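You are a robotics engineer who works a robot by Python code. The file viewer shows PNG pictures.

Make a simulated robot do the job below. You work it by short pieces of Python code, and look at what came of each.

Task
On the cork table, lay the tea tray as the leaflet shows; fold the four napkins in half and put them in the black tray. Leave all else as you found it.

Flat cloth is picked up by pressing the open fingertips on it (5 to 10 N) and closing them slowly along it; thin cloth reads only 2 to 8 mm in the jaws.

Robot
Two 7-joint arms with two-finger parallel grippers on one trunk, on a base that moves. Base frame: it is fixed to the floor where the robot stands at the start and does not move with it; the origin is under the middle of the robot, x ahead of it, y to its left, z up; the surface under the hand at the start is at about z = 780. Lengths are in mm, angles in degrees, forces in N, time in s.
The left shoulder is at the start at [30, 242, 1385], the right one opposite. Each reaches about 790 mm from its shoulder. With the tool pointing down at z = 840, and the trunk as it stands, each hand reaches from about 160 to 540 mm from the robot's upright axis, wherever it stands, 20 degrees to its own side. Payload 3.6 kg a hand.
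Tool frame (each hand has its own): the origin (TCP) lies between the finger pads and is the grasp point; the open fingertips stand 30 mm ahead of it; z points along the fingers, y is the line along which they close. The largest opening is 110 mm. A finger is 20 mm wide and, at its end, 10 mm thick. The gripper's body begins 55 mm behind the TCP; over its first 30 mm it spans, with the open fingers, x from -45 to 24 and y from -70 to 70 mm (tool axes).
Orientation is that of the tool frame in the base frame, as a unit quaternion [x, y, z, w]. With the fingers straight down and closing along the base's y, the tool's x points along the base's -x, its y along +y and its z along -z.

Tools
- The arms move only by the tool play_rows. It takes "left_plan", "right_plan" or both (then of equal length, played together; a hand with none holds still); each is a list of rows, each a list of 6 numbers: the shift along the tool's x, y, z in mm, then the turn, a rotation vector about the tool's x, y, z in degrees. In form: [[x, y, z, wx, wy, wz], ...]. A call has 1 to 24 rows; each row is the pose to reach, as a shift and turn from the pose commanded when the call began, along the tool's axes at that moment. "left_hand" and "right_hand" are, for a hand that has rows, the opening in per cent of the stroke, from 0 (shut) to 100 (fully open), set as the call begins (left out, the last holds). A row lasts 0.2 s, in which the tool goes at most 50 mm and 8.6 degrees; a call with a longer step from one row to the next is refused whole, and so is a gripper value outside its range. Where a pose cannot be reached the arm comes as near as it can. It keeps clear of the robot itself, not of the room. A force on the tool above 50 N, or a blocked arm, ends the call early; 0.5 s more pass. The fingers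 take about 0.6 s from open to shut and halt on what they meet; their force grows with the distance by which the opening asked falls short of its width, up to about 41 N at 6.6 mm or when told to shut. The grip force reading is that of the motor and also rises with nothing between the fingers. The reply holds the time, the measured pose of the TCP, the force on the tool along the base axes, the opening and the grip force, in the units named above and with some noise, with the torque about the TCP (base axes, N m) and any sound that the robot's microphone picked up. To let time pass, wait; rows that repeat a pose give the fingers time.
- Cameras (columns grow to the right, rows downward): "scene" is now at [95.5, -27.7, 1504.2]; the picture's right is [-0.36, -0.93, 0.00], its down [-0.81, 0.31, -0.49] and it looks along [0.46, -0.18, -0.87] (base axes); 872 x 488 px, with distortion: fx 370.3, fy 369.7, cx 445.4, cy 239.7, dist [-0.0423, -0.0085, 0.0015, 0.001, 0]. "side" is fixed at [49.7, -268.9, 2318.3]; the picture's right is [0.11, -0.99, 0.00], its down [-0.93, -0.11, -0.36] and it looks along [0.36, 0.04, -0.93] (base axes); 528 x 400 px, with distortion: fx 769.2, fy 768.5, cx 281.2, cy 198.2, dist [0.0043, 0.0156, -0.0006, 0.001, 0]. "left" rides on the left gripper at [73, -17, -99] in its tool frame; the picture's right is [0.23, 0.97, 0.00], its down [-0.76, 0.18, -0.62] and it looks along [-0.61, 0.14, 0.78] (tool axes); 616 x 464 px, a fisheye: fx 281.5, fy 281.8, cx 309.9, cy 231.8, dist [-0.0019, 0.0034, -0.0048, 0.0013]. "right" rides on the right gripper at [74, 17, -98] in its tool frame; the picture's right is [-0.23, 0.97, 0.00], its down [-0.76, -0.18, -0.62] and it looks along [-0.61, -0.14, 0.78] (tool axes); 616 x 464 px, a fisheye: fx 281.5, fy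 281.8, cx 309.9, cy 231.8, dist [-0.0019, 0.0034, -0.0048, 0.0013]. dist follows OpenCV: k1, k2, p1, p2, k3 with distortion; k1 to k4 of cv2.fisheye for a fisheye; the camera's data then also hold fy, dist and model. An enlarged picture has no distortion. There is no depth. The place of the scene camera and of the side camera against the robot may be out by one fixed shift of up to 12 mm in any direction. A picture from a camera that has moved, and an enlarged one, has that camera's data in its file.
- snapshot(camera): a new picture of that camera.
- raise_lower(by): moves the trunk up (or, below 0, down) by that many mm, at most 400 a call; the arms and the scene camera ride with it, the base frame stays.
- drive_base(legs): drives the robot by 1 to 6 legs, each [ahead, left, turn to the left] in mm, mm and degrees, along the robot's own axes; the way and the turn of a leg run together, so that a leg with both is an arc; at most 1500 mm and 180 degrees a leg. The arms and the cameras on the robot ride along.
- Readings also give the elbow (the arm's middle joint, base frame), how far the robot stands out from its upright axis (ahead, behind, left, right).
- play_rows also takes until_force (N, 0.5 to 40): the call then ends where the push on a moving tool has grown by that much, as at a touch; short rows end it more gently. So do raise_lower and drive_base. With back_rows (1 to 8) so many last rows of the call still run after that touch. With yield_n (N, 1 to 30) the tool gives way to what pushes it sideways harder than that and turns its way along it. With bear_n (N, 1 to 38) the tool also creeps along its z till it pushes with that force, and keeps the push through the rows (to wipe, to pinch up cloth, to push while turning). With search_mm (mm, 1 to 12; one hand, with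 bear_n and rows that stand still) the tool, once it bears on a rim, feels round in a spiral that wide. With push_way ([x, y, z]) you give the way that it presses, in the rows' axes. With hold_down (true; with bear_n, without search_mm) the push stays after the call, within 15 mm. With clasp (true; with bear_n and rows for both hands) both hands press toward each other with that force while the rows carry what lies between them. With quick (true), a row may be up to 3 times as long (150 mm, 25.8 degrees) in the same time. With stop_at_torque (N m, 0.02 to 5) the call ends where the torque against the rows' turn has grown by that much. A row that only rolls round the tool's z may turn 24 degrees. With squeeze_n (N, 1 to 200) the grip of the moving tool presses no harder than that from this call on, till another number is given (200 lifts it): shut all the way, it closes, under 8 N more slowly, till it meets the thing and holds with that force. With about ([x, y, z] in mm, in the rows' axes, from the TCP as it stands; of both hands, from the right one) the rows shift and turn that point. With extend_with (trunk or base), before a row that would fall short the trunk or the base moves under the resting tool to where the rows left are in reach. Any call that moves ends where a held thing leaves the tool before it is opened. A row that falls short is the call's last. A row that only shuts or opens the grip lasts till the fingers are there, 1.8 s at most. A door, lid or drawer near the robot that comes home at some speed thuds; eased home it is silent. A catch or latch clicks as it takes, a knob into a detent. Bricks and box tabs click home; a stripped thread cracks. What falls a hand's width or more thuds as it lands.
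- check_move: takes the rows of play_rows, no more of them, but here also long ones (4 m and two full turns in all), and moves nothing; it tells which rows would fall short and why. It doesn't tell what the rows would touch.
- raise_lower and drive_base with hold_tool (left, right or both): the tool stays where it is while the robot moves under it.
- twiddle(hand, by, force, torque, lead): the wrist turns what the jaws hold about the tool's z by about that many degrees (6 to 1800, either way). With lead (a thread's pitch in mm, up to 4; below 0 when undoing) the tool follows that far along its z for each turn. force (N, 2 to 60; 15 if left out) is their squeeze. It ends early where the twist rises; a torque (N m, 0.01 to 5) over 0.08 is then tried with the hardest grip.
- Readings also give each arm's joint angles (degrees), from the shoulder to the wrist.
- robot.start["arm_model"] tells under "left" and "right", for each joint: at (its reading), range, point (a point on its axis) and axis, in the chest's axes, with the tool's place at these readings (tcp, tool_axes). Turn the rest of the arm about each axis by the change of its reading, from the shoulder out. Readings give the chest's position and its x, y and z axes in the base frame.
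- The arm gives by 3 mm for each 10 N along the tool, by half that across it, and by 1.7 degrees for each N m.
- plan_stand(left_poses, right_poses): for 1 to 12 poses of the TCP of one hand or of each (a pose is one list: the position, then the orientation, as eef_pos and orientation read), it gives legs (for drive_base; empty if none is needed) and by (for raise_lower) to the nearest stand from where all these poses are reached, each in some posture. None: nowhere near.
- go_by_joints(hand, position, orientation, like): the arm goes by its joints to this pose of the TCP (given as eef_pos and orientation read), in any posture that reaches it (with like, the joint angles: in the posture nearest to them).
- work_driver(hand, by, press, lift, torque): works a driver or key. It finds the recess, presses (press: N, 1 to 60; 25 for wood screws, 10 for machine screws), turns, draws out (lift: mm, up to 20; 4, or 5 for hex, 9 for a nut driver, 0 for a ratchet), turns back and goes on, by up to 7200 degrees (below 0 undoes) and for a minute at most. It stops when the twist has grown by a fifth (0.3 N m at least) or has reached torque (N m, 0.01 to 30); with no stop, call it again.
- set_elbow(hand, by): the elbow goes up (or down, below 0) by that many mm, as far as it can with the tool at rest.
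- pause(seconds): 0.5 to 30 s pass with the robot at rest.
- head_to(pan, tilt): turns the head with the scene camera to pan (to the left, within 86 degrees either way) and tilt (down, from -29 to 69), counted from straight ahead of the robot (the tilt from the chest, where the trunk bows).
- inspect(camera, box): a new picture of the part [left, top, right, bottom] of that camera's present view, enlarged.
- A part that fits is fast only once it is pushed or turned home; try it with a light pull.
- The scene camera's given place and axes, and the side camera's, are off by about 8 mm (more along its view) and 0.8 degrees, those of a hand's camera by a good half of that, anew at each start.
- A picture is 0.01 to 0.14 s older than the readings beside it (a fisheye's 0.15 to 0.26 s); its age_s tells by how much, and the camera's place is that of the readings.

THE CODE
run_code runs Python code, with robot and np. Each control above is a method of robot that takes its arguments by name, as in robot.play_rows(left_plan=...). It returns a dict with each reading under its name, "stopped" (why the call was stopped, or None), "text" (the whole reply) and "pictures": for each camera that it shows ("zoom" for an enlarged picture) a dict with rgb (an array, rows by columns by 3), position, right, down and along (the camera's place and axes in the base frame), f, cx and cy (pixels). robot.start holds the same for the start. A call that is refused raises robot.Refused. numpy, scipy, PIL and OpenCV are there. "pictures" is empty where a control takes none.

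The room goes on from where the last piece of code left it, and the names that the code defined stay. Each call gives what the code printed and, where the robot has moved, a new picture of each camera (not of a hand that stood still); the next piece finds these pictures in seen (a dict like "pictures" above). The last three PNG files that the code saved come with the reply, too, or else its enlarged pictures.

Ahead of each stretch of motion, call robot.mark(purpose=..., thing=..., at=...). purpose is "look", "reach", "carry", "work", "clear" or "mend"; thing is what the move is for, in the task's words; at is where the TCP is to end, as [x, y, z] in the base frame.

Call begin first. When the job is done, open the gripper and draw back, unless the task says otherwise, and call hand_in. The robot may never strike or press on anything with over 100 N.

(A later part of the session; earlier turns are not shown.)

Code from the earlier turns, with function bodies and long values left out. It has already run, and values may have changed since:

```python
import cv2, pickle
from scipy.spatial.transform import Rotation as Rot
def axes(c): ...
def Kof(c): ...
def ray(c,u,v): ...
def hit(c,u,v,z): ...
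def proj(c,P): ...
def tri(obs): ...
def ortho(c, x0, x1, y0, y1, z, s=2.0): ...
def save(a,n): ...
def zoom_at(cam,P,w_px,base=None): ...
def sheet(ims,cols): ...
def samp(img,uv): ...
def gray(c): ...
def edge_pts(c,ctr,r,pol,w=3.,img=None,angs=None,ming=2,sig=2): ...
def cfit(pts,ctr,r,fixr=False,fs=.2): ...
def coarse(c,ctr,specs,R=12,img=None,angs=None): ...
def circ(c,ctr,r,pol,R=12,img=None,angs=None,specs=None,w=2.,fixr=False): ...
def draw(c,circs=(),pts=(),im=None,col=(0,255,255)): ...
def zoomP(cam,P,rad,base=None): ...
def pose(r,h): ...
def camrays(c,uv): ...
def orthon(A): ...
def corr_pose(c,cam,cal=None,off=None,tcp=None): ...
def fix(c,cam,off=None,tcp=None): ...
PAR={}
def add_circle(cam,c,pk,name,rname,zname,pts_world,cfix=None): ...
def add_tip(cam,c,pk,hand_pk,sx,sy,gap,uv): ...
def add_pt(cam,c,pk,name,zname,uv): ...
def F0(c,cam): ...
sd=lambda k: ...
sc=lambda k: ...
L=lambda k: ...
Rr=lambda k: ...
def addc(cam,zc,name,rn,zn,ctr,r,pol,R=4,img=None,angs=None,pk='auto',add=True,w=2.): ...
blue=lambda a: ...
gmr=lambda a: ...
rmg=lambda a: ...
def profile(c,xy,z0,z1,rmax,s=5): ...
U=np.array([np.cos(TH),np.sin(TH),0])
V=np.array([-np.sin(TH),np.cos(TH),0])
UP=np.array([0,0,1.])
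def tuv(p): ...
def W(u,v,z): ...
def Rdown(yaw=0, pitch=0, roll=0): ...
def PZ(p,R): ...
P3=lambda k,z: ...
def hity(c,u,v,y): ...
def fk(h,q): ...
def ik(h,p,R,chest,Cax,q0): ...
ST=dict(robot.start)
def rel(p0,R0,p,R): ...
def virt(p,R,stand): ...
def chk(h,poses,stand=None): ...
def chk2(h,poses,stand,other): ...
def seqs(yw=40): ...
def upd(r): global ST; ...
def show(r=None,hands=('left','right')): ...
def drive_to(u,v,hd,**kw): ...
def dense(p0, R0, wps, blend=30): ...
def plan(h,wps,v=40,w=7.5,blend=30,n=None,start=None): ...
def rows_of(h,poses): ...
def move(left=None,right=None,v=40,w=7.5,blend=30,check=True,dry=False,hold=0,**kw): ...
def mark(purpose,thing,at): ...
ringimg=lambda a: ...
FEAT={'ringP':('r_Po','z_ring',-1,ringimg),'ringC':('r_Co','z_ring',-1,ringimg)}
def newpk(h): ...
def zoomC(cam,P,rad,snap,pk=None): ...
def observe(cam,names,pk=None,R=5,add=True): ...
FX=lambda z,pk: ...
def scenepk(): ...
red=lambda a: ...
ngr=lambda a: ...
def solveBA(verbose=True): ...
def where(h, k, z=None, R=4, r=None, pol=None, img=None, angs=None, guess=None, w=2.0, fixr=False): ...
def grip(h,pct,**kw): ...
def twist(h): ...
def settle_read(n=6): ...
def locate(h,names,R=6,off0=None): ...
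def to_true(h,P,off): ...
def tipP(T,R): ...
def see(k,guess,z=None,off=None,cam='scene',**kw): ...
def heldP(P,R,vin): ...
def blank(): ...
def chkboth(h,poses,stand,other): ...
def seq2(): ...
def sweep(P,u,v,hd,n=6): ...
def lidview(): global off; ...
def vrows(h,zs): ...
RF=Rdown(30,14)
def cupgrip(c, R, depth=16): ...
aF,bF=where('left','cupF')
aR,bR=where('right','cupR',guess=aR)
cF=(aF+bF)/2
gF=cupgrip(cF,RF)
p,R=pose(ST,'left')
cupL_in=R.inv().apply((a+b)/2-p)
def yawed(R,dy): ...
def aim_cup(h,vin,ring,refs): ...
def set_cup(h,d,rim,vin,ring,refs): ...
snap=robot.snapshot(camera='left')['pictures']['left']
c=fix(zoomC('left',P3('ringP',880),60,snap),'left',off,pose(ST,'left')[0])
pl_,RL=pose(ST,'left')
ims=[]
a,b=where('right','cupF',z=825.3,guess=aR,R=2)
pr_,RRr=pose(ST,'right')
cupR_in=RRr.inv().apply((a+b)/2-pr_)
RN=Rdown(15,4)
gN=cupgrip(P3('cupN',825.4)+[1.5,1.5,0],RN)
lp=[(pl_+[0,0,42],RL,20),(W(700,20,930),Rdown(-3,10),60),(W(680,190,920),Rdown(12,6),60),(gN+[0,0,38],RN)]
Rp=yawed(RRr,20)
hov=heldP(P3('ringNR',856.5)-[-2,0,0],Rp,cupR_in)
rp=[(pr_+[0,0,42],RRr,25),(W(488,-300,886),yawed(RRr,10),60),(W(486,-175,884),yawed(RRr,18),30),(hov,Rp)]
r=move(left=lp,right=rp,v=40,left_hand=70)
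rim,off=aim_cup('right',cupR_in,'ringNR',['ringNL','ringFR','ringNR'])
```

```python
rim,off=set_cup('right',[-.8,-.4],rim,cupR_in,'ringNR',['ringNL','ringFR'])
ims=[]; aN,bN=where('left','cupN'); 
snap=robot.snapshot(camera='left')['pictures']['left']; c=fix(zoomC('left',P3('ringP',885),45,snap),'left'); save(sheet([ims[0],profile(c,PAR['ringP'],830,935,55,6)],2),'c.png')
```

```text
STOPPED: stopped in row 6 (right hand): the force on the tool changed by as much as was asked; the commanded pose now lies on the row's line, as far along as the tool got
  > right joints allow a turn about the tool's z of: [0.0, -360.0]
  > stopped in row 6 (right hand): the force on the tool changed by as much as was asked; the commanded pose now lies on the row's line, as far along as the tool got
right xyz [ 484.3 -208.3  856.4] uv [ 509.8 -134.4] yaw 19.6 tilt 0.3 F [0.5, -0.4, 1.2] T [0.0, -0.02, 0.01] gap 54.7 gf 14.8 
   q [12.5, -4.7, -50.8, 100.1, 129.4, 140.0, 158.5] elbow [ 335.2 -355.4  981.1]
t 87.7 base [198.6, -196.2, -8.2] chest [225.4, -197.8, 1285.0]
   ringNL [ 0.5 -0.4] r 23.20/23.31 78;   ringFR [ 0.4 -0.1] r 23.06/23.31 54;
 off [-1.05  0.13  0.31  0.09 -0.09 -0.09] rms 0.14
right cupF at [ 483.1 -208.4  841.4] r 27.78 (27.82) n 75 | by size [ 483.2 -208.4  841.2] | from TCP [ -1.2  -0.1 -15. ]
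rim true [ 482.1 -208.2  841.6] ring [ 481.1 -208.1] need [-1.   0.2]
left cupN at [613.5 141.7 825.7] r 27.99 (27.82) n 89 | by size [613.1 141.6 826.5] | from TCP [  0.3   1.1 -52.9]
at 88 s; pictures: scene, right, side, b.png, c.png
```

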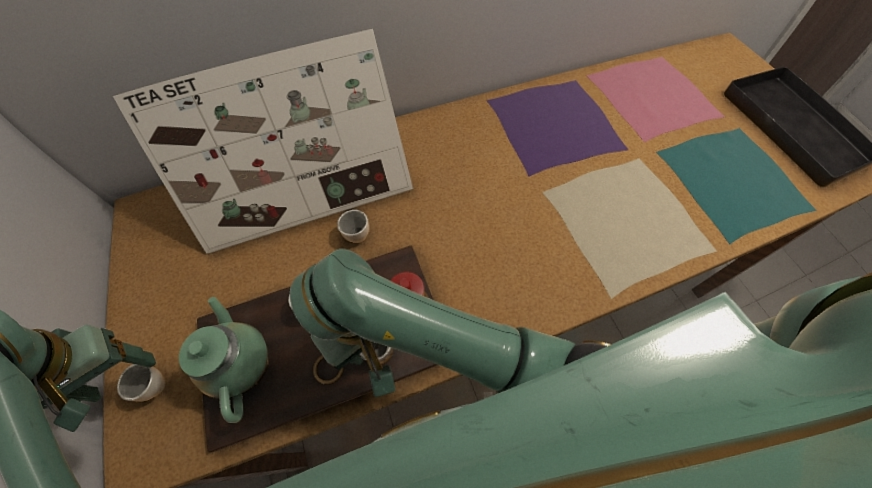

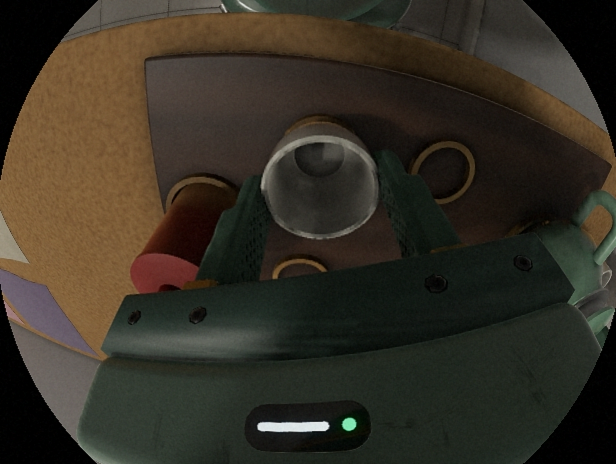

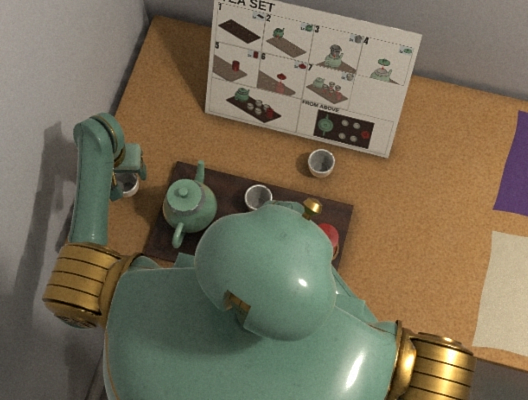

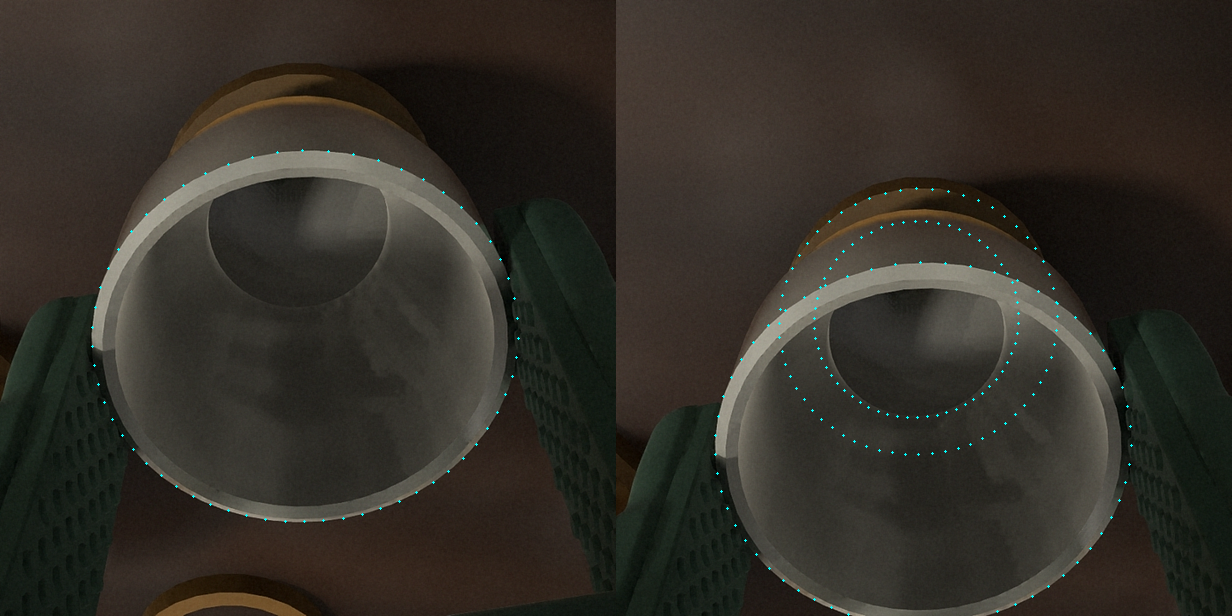

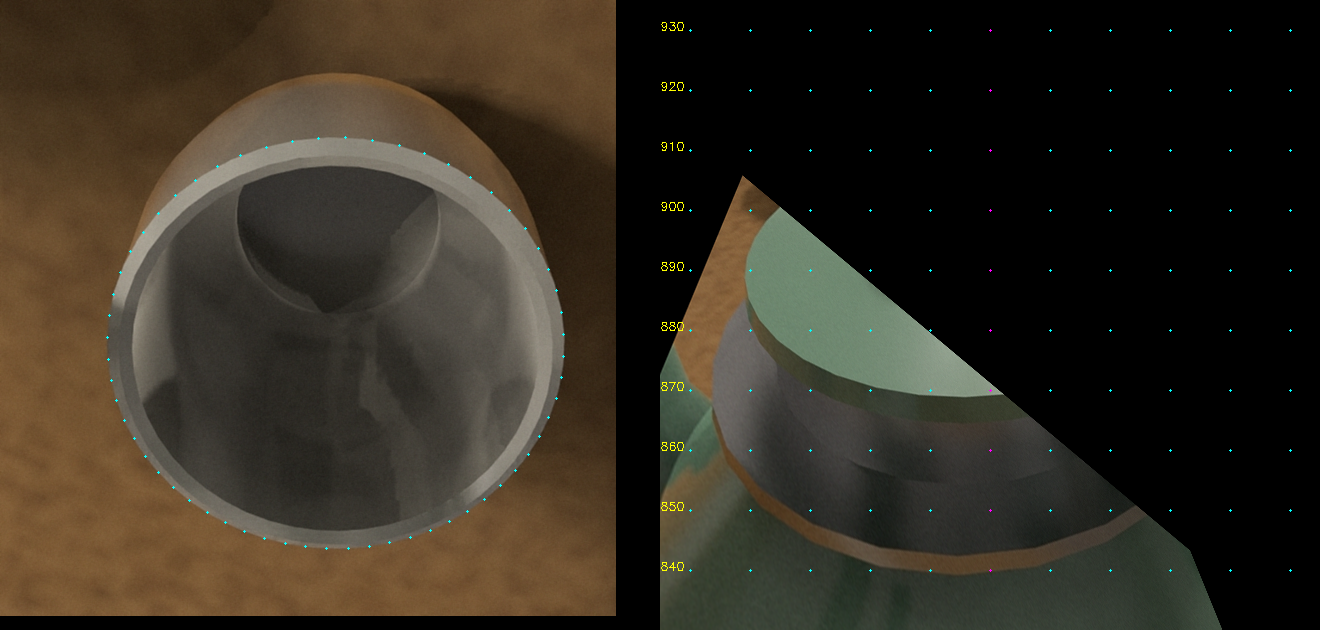

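```python
pr_,RRr=pose(ST,'right'); cN=(aN+bN)/2; gN=cupgrip(cN,RN)
RM=Rdown(20,5); gM=cupgrip(P3('cupM',825.4)+[2,0,0],RM)
rp=[(pr_+[0,0,62],RRr,25),(gM+W(-70,5,75),RM,50),(gM+[0,0,38],RM)]; lp=[(gN+[0,0,20],RN),(gN,RN)]
move(left=lp,right=rp,v=42,dry=True)
mark('clear','cup',pr_+[0,0,60])
r=grip('right',61)
mark('reach','cups',gM)
r=move(left=lp,right=rp,v=42); show(r)
ims=[]; aM,bM=where('right','cupM'); cM=(aM+bM)/2
def see_cups(names,zrim=841.7):
    offs=locate('scene',['ringFR','ringNL'] if 'FR' not in names else ['ringC']); 
save(ims[0],'a.png')
```

```text
8 every row is in reach
  > left joints allow a turn about the tool's z of: [320.0, -60.0]
  > right joints allow a turn about the tool's z of: [0.0, -330.0]
left xyz [612.1 141.2 840. ] uv [584.5 230.1] yaw 14.9 tilt 4.1 F [-0.4, -0.1, 0.3] T [0.0, -0.05, 0.01] gap 77.2 gf 0.0 
   q [4.6, 9.0, 19.3, 103.0, 143.2, 127.9, 132.0] elbow [300.8 137.9 977. ]
right xyz [ 705.4 -263.7  877.7] uv [ 736.6 -156.5] yaw 20.3 tilt 4.8 F [-0.1, 0.0, -0.3] T [0.0, -0.02, 0.0] gap 67.7 gf 0.1 
   q [40.3, -17.1, -22.9, 57.7, 143.2, 112.7, 151.3] elbow [ 467.5 -301.1 1061. ]
t 90.3 base [198.6, -196.2, -8.2] chest [225.7, -197.7, 1284.8]
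right cupM at [ 708.5 -265.3  825.7] r 27.50 (27.82) n 90 | by size [ 709.4 -265.2  824. ] | from TCP [  3.1  -1.6 -52. ]
at 90 s; pictures: scene, right, left, side, a.png
```

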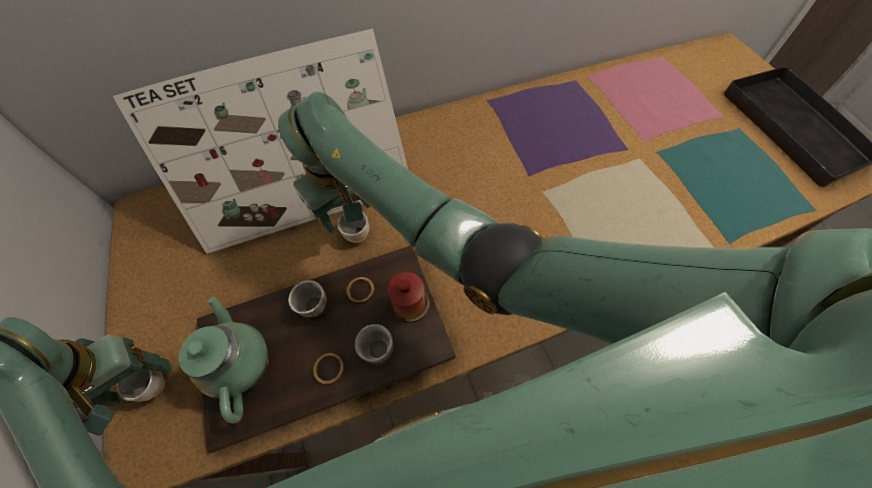

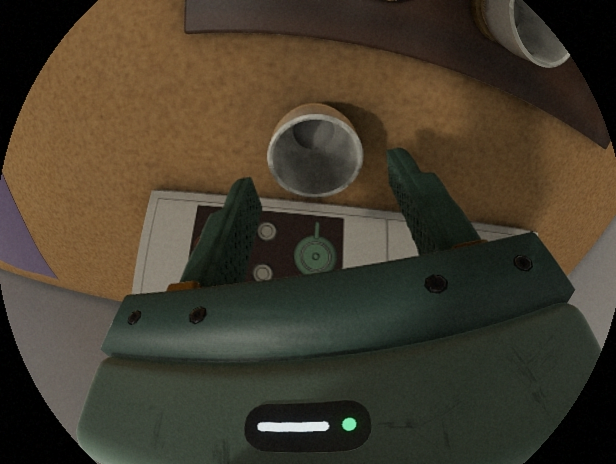

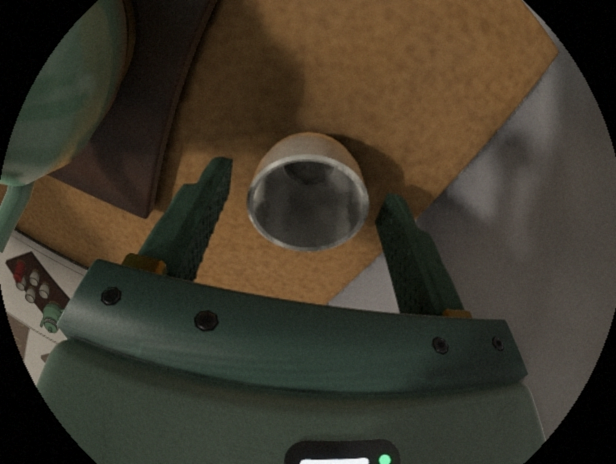

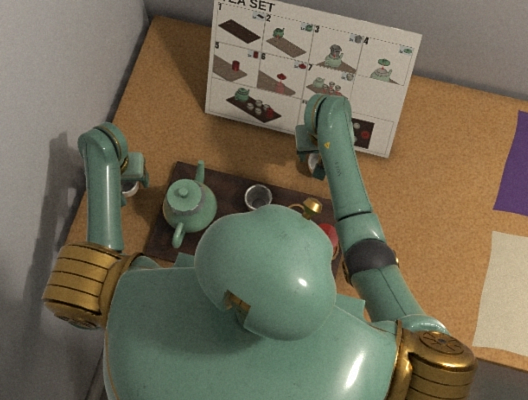

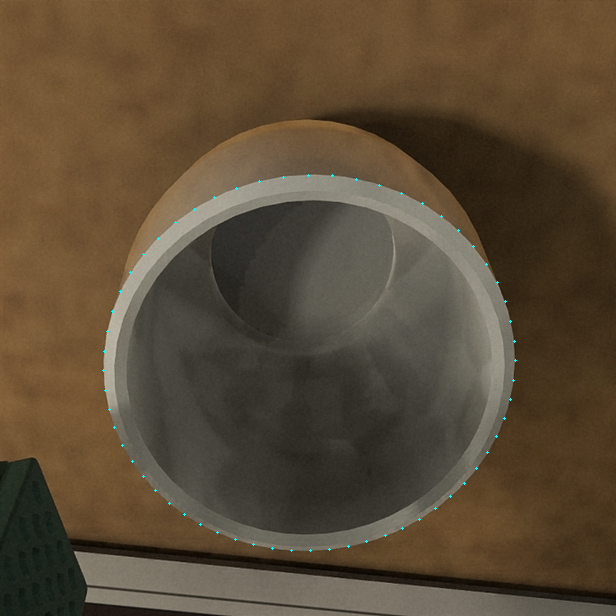

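```python
gM=cupgrip(cM,RM)
mark('reach','cups',gM)
r=move(right=[(gM+[0,0,20],RM),(gM,RM)],v=22,blend=8)
r=upd(robot.play_rows(left_plan=[[0]*6],right_plan=[[0]*6],left_hand=0,right_hand=0,squeeze_n=18)); show(r)
ims=[]; a,b=where('right','cupF',z=cM[2],guess=cM,R=2); pr_,RRr=pose(ST,'right'); cupR_in=RRr.inv().apply((a+b)/2-pr_)
a,b=where('left','cupF',z=cN[2],guess=cN,R=2); pl_,RL=pose(ST,'left'); cupL_in=RL.inv().apply((a+b)/2-pl_); print(cupR_in,cupL_in)
Rp=RRr; hov=heldP(P3('ringFR',856.5)-[-1.5,0,0],Rp,cupR_in)
mark('carry','cup',hov-[0,0,15])
r=move(right=[(pr_+[0,0,42],RRr,25),(hov+W(25,-8,12),Rp,20),(hov,Rp)],v=34); show(r,['right'])
rim,off=aim_cup('right',cupR_in,'ringFR',['ringNL','ringFR'])
```

```text
> left joints allow a turn about the tool's z of: [320.0, -60.0]
  > right joints allow a turn about the tool's z of: [0.0, -330.0]
left xyz [611.8 141.  840.1] uv [584.2 229.9] yaw 14.9 tilt 4.0 F [0.1, 0.5, 1.2] T [0.06, -0.05, -0.01] gap 54.1 gf 15.6 
   q [4.7, 9.0, 19.2, 103.0, 142.8, 128.1, 131.9] elbow [300.9 137.2 977.1]
right xyz [ 707.3 -266.1  838.6] uv [ 738.9 -158.6] yaw 19.7 tilt 5.0 F [-0.3, -0.1, 0.4] T [0.0, 0.0, 0.01] gap 54.1 gf 15.3 
   q [41.1, -17.1, -23.0, 48.6, 148.8, 100.9, 157.6] elbow [ 470.6 -300.8 1064. ]
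t 92.9 base [198.6, -196.2, -8.2] chest [225.5, -197.8, 1284.8]
right cupF at [ 706.7 -266.2  824.9] r 27.54 (27.82) n 54 | by size [ 707.5 -266.1  823.8] | from TCP [ -0.6  -0.1 -13.7]
left cupF at [613.2 141.5 826.1] r 27.91 (27.82) n 76 | by size [613.  141.4 826.4] | from TCP [  1.4   0.5 -14. ]
[ 1.4  0.1 14.2] [-0.4  0.3 13.9]
  > right joints allow a turn about the tool's z of: [0.0, -350.0]
right xyz [ 590.4 -225.4  870.8] uv [ 617.2 -135.7] yaw 19.7 tilt 5.0 F [0.0, -0.1, -0.6] T [0.01, 0.01, 0.0] gap 54.1 gf 15.4 
   q [24.0, -8.7, -42.0, 86.7, 138.8, 128.5, 158.1] elbow [ 396.3 -337.1 1004. ]
t 94.6 base [198.6, -196.2, -8.2] chest [225.5, -197.8, 1284.9]
   ringNL [ 0.2 -0. ] r 23.07/23.31 89;   ringFR [-0.6  1.1] r 23.14/23.31 55;
 off [-0.02 -1.17  1.46  0.04  0.05 -0.05] rms 0.11
right cupF at [ 590.  -225.4  856.5] r 27.72 (27.82) n 71 | by size [ 590.3 -225.4  856.2] | from TCP [ -0.4  -0.  -14.3]
rim true [ 590.1 -226.6  857.8] ring [ 589.2 -224.6] need [-0.9  2. ]
at 95 s; pictures: scene, right, left, side, b.png
```

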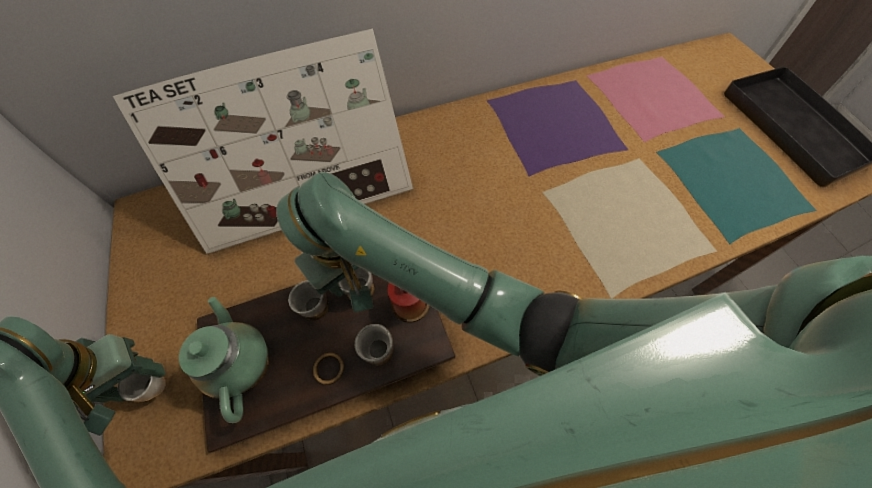

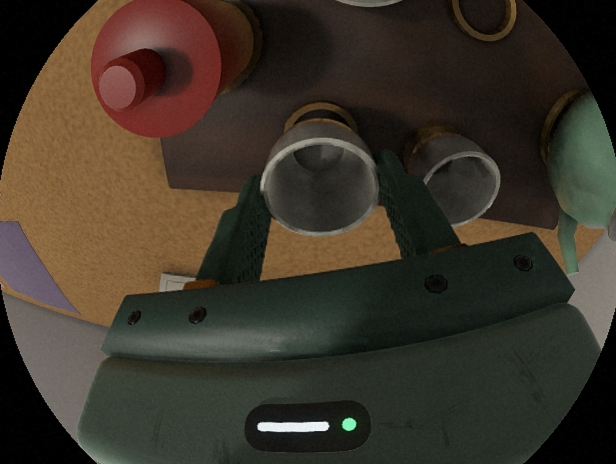

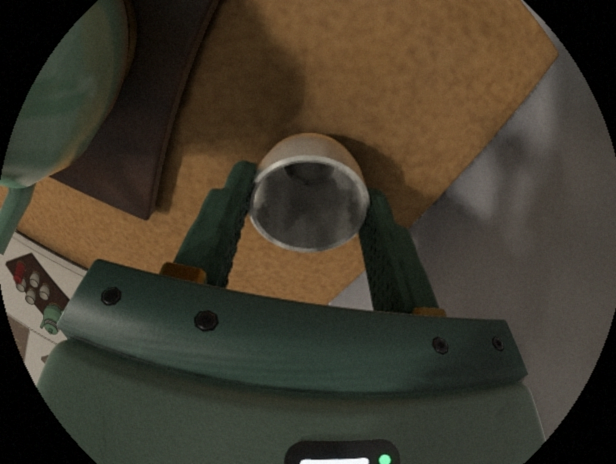

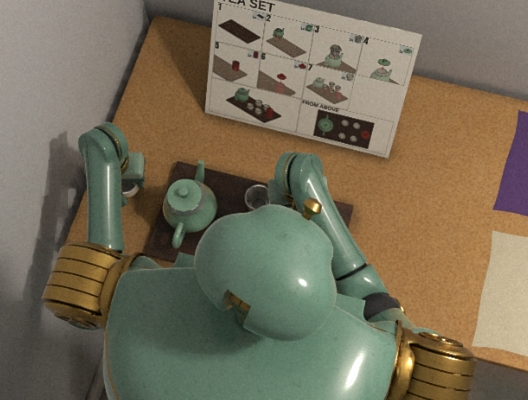

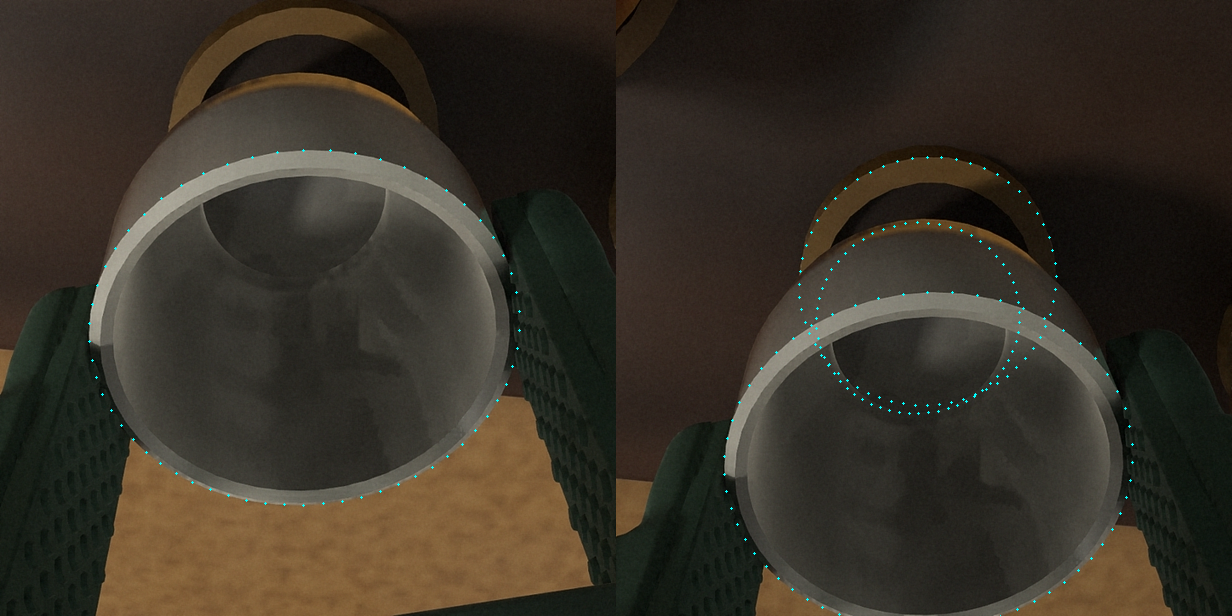

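```python
rim,off=set_cup('right',[-1.6,1.9],rim,cupR_in,'ringFR',['ringNL','ringFR'])
```

```text
STOPPED: stopped in row 6 (right hand): the force on the tool changed by as much as was asked; the commanded pose now lies on the row's line, as far along as the tool got
  > right joints allow a turn about the tool's z of: [0.0, -350.0]
  > stopped in row 6 (right hand): the force on the tool changed by as much as was asked; the commanded pose now lies on the row's line, as far along as the tool got
right xyz [ 590.2 -223.5  855.3] uv [ 616.8 -133.8] yaw 19.7 tilt 5.0 F [1.1, -1.1, 0.0] T [-0.02, -0.05, 0.02] gap 54.1 gf 15.8 
   q [23.4, -8.9, -42.2, 84.2, 141.1, 123.8, 161.0] elbow [ 393.2 -336.7 1003. ]
t 96.4 base [198.6, -196.2, -8.2] chest [225.6, -198.1, 1284.9]
   ringNL [ 1.6 -1.2] r 23.10/23.31 90;   ringFR [-0.6 -0.1] r 23.34/23.31 50;
 off [-0.2   0.34  2.17 -0.12  0.25  0.42] rms 0.30
right cupF at [ 590.3 -223.2  841. ] r 27.84 (27.82) n 72 | by size [ 590.2 -223.2  841.1] | from TCP [  0.1   0.3 -14.3]
rim true [ 590.  -222.9  843.3] ring [ 589.2 -224.6] need [-0.7 -1.6]
at 96 s; pictures: scene, right, side, b.png
```

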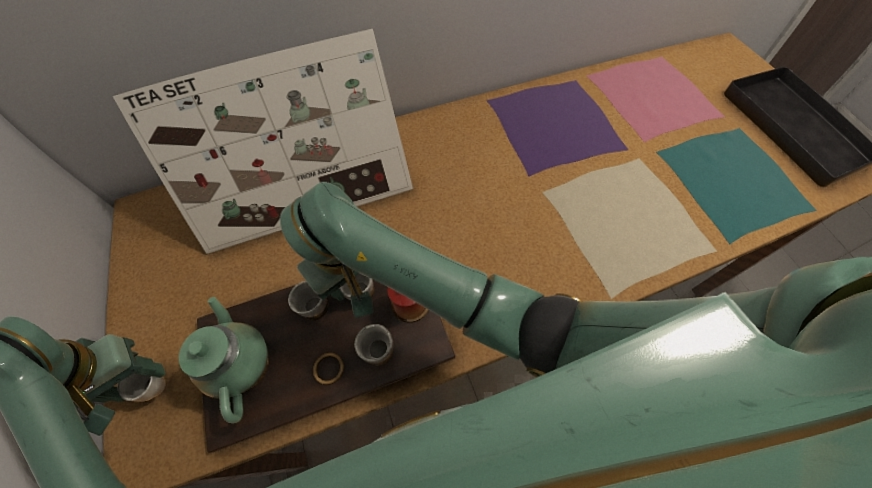

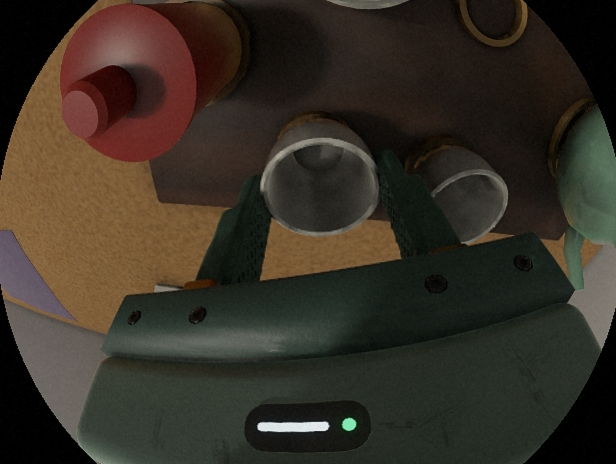

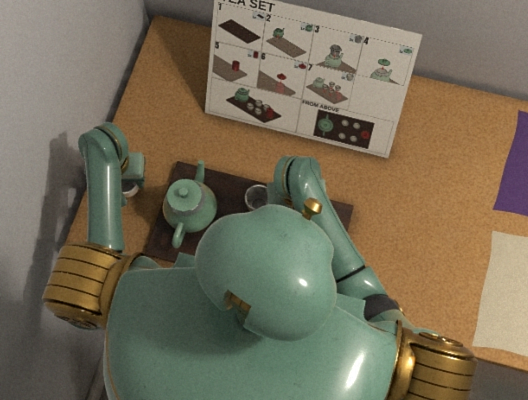

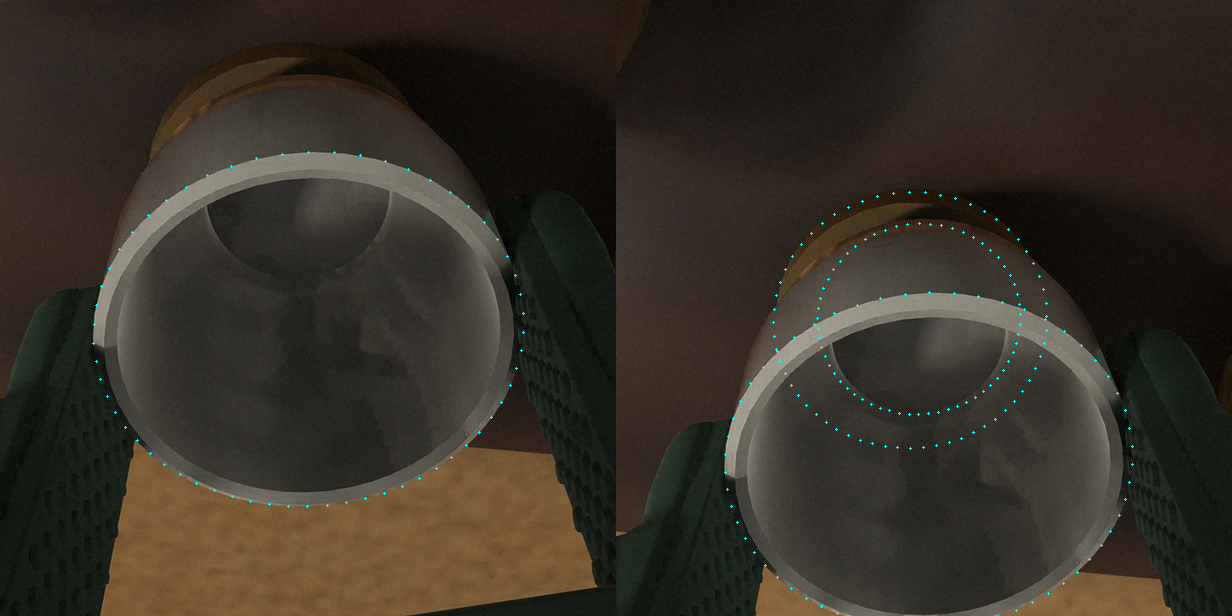

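```python
offs=np.array([-1.95,.44,.7,.04,.03,.02]); chp=np.array(ST['chest position'])
def orthoT(cs,u0,u1,v0,v1,z,s=2.0):
    us=u1-(np.arange(int((u1-u0)*s))+.5)/s; vs=v1-(np.arange(int((v1-v0)*s))+.5)/s
    Ug,Vg=np.meshgrid(us,vs,indexing='ij'); P=Ug[...,None]*U+Vg[...,None]*V+z*UP; out=np.zeros(Ug.shape+(3,),np.uint8)
    for c in (cs if isinstance(cs,list) else [cs]):
        uv=proj(c,P.reshape(-1,3)).astype(np.float32).reshape(Ug.shape+(2,)); H,Wd=c['rgb'].shape[:2]
        im=cv2.remap(np.ascontiguousarray(c['rgb']),uv[...,0],uv[...,1],cv2.INTER_CUBIC); m=(uv[...,0]>1)&(uv[...,0]<Wd-2)&(uv[...,1]>1)&(uv[...,1]<H-2)&(((P-c['position'])@c['along'])>0); out[m]=im[m]
    return out
def grid(im,u0,u1,v0,v1,s,st=50):
    im=im.copy()
    for u in range(int(np.ceil(u0/st)*st),int(u1),st):
        cv2.putText(im,str(u),(0,int((u1-u)*s)),0,.4,(255,255,0))
        for v in range(int(np.ceil(v0/st)*st),int(v1),st): cv2.circle(im,(int((v1-v)*s),int((u1-u)*s)),1,(0,255,255),-1)
    for v in range(int(np.ceil(v0/st)*st),int(v1),st): cv2.putText(im,str(v),(int((v1-v)*s)-18,12),0,.38,(255,255,0))
    return im
zs=[fix(robot.inspect(camera='scene',box=b)['pictures']['zoom'],'scene',offs,chp) for b in ([470,40,740,190],[520,130,760,300],[640,100,830,250],[690,55,872,195])]
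NAPZ=zs
save(grid(orthoT(zs,400,1030,-1420,-450,779.5,1.6),400,1030,-1420,-450,1.6),'a.png'); save(zs[3]['rgb'],'b.png')
```

```text
at 96 s; pictures: a.png, b.png
```

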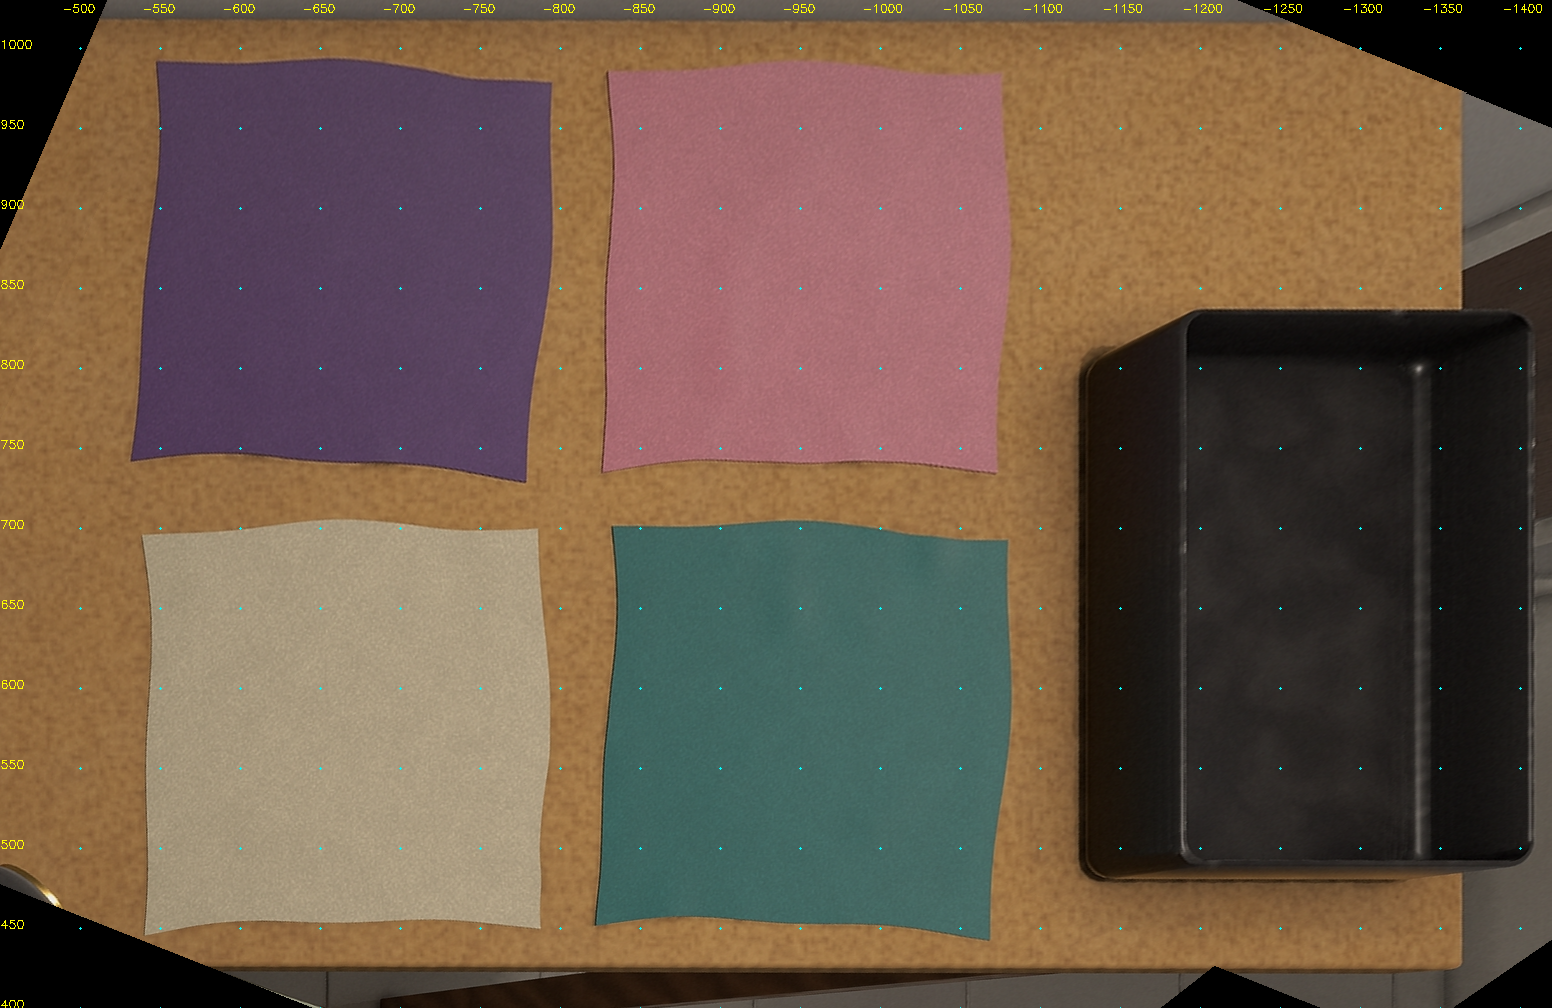

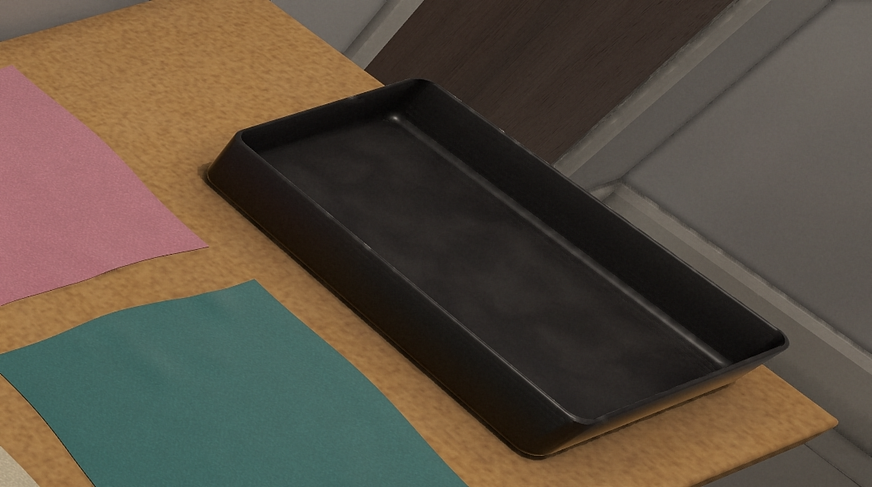

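```python
pr_,RRr=pose(ST,'right'); pl_,RL=pose(ST,'left')
Rp=yawed(RL,-40); hov=heldP(P3('ringNL',856.5)-[.3,-.2,0],Rp,cupL_in)
rp=[(pr_+[0,0,72],RRr,20),(W(640,-300,935),Rdown(20,3),60),(W(600,-430,930),Rdown(25,0))]
lp=[(pl_+[0,0,55],RL,30),(W(700,200,922),yawed(RL,-6),60),(W(700,-30,925),yawed(RL,-25),60),(hov+[0,0,48]+U*35,yawed(RL,-38),25),(hov+[0,0,20],Rp,8),(hov,Rp)]
move(left=lp,right=rp,v=40,dry=True)
print(np.array([tuv(p) for p,R in plan('left',lp,40)]))
mark('clear','cup',pr_+[0,0,70])
r=grip('right',61); show(r,['right'])
```

```text
16 every row is in reach
[[584.3 229.8 860.1]
 [597.1 226.5 895.3]
 [633.6 217.1 906.7]
 [669.6 203.5 915.1]
 [694.2 173.8 921. ]
 [700.  135.  922.8]
 [700.   95.3 923.4]
 [700.   55.7 923.9]
 [699.1  16.2 924.4]
 [683.1 -19.3 924.1]
 [648.4 -37.1 922.8]
 [609.3 -42.9 921.2]
 [570.1 -48.5 919.6]
 [532.1 -52.5 910.7]
 [505.2 -52.8 883.5]
 [505.1 -52.8 870.3]]
  > right joints allow a turn about the tool's z of: [0.0, -350.0]
right xyz [ 588.8 -223.6  855. ] uv [ 615.4 -134.1] yaw 19.7 tilt 5.0 F [0.1, 0.0, -0.1] T [0.01, 0.01, 0.01] gap 67.0 gf 0.0 
   q [23.2, -8.8, -42.3, 84.4, 141.0, 123.9, 161.0] elbow [ 392.  -336.8 1002. ]
t 96.9 base [198.6, -196.2, -8.2] chest [225.5, -197.9, 1284.9]
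at 97 s; pictures: scene, right, side
```

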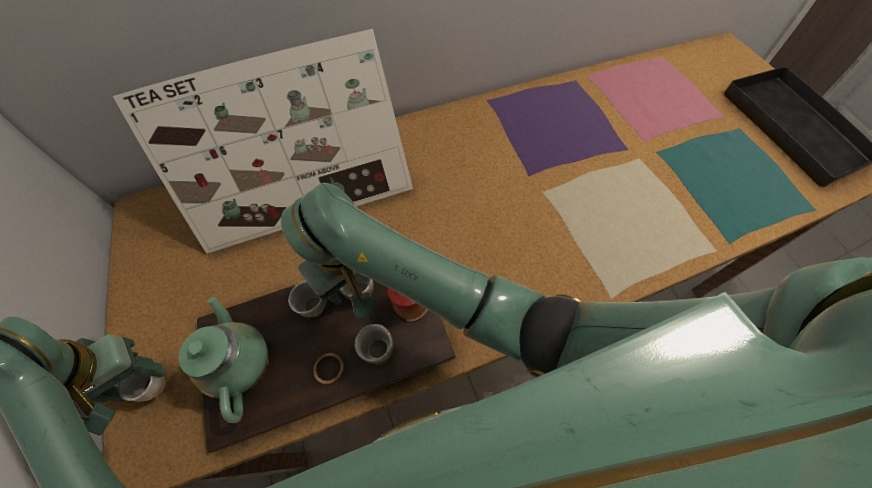

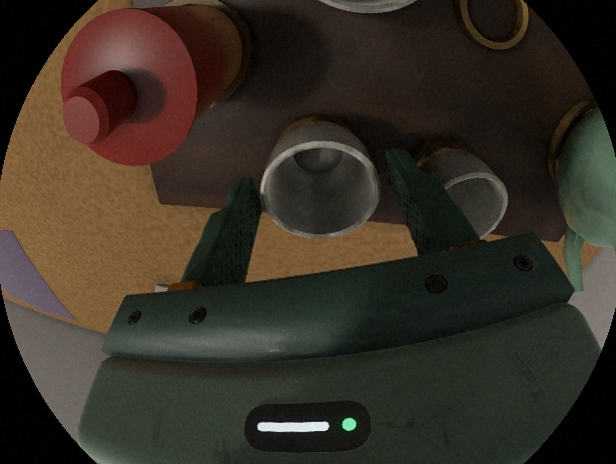

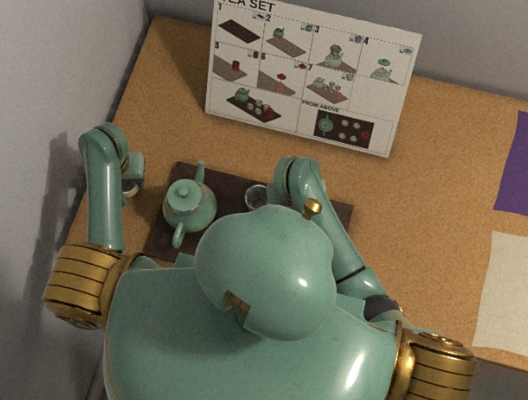

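```python
pr_,RRr=pose(ST,'right'); rp[0]=(pr_+[0,0,72],RRr,20)
mark('carry','cup',hov-[0,0,15])
r=move(left=lp,right=rp,v=40); show(r)
rim,off=aim_cup('left',cupL_in,'ringNL',['ringNL'])
ims=[]; 
for k in ('FL','FR','NR'):
    PAR['c'+k]=PAR['ring'+k].copy(); FEAT['c'+k]=('r_cup','z_cupT',-1,blue)
PAR['z_cupT']=np.array([841.8])
off2=locate('left',['ringNL','cNR']); save(sheet(ims,2),'a.png')
```

```text
> left joints allow a turn about the tool's z of: [350.0, -30.0]
  > right joints allow a turn about the tool's z of: [60.0, -300.0]
left xyz [ 491.9 -126.6  870.4] uv [505.2 -52.5] yaw -24.7 tilt 3.8 F [-0.3, 0.3, -0.3] T [-0.04, -0.07, -0.01] gap 54.1 gf 15.1 
   q [-1.1, 8.4, -32.9, 122.5, 128.4, 141.6, 134.9] elbow [266.7 109.7 972.9]
right xyz [ 530.7 -514.9  929.6] uv [ 601.  -430.8] yaw 25.2 tilt 0.3 F [-0.1, 0.2, 0.3] T [-0.02, -0.01, 0.01] gap 67.0 gf 0.1 
   q [16.3, 30.8, -18.2, 116.2, 153.9, 150.7, 123.3] elbow [ 357.1 -556.1 1024.1]
t 100.6 base [198.7, -196.2, -8.2] chest [225.4, -198.0, 1285.8]
   ringNL [-1.3  1.3] r 23.06/23.31 51;
 off [ 0.52 -1.04  1.41 -0.01 -0.03 -0.  ] rms 0.19
left cupF at [ 494.  -127.9  856.6] r 26.79 (27.82) n 69 | by size [ 496.9 -129.   852.8] | from TCP [  2.1  -1.3 -13.8]
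rim true [ 496.  -129.5  856.1] ring [ 493.4 -127.5] need [-2.6  2. ]
   ringNL [-1.   1.2] r 23.26/23.31 53;   cNR [-0.3  2.2] r 27.64/27.82 68;
 off [ 0.41 -1.25  1.14  0.08 -0.03 -0.43] rms 0.22
at 101 s; pictures: scene, right, left, side, b.png, a.png
```

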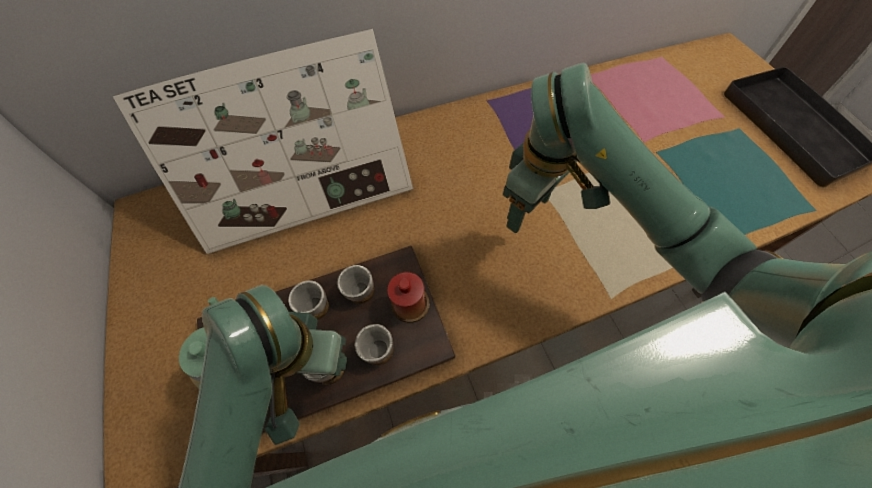

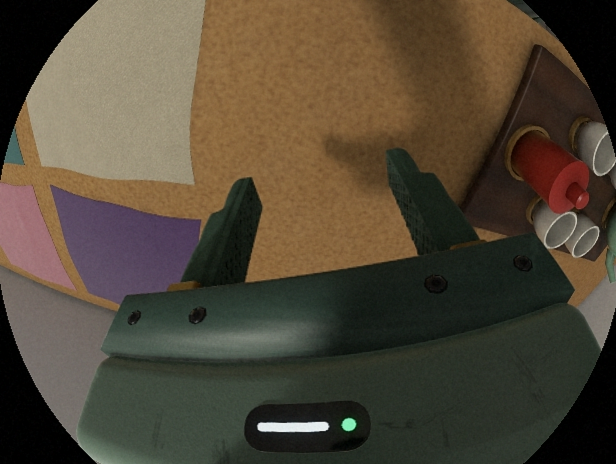

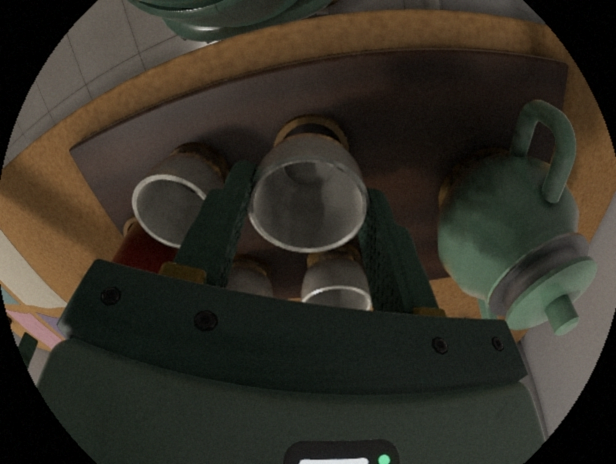

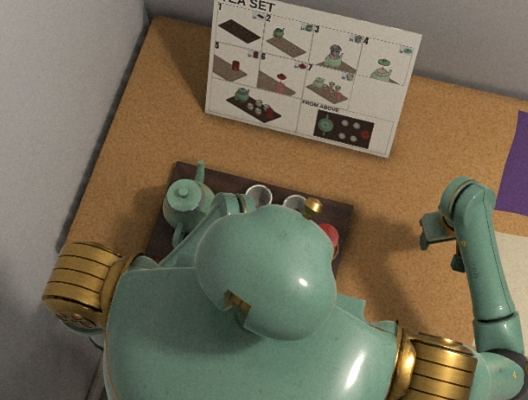

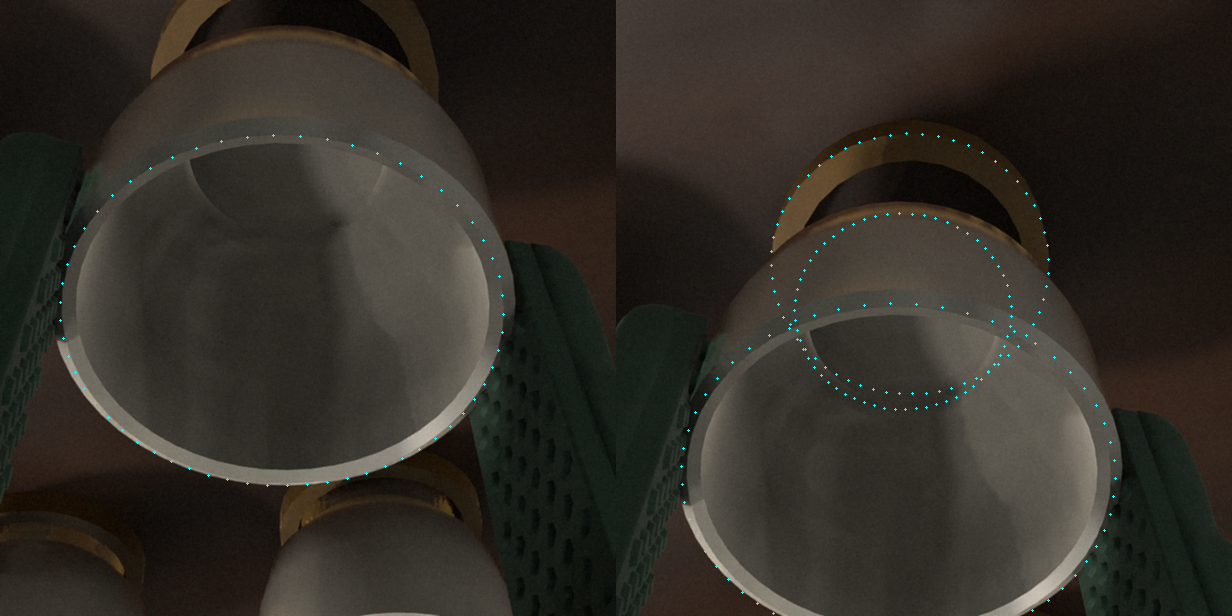

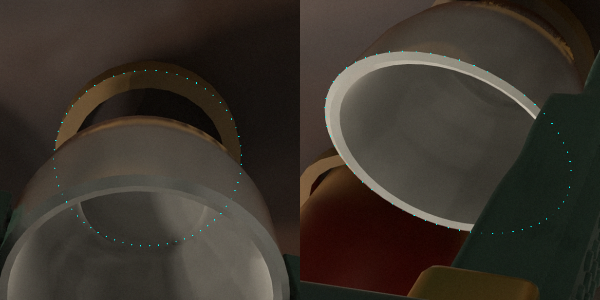

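```python
p,R=pose(ST,'left'); off=(off+off2)/2; rim=to_true('left',p+R.apply(cupL_in),off); print(rim,PAR['ringNL']-rim[:2])
snap=robot.snapshot(camera='left')['pictures']['left']; c=fix(zoomC('left',rim-[0,0,25],40,snap),'left',off,p)
save(draw(c,[(rim,27.8),(P3('ringNL',800),23.3),(P3('ringNL',800),19.2)]),'b.png')
```

```text
[ 493.6 -128.2  857.9] [-0.2  0.7]
at 101 s; pictures: b.png
```

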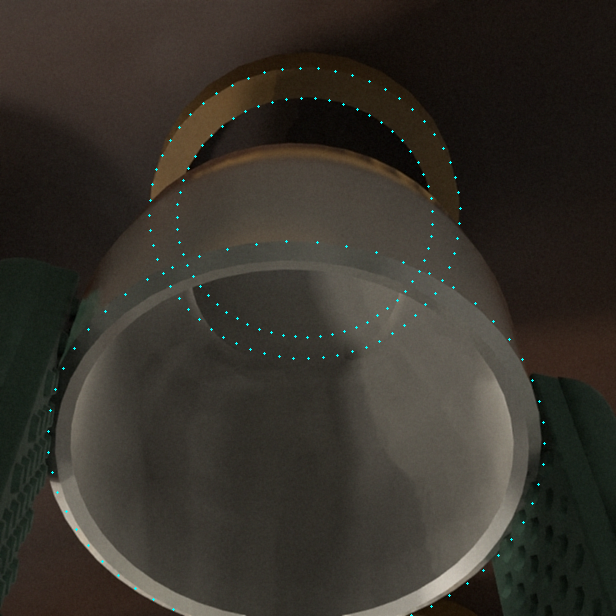

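```python
d=np.array([-.9,.9,0]); dz=rim[2]-842.0
mark('carry','cup',p+d-[0,0,dz])
r=move(left=[(p+d-[0,0,3],R),(p+d-[0,0,dz+3.5],R)],v=4,blend=2,until_force=3); show(r,['left'])
p,R=pose(ST,'left'); print(to_true('left',p+R.apply(cupL_in),off))
snap=robot.snapshot(camera='left')['pictures']['left']; c=fix(zoomC('left',rim-[0,0,35],40,snap),'left',off,p)
e1=fix(robot.inspect(camera='left',box=[100,0,400,60])['pictures']['zoom'],'left',off,p)
e2=fix(robot.inspect(camera='right',box=[380,0,616,100])['pictures']['zoom'],'right')
save(sheet([c['rgb'],e1['rgb'],e2['rgb']],3),'b.png')
```

```text
STOPPED: stopped in row 6 (left hand): the force on the tool changed by as much as was asked; the commanded pose now lies on the row's line, as far along as the tool got
  > left joints allow a turn about the tool's z of: [350.0, -30.0]
  > stopped in row 6 (left hand): the force on the tool changed by as much as was asked; the commanded pose now lies on the row's line, as far along as the tool got
left xyz [ 491.7 -126.2  855.8] uv [505.  -52.1] yaw -24.7 tilt 3.9 F [0.0, 0.4, 1.2] T [-0.04, -0.13, 0.01] gap 54.1 gf 15.0 
   q [-3.5, 6.3, -30.7, 120.4, 129.9, 135.8, 135.7] elbow [254.2  98.7 972. ]
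t 102.3 base [198.6, -196.2, -8.2] chest [225.0, -197.9, 1285.6]
[ 493.5 -127.8  843.3]
at 102 s; pictures: scene, left, side, b.png
```

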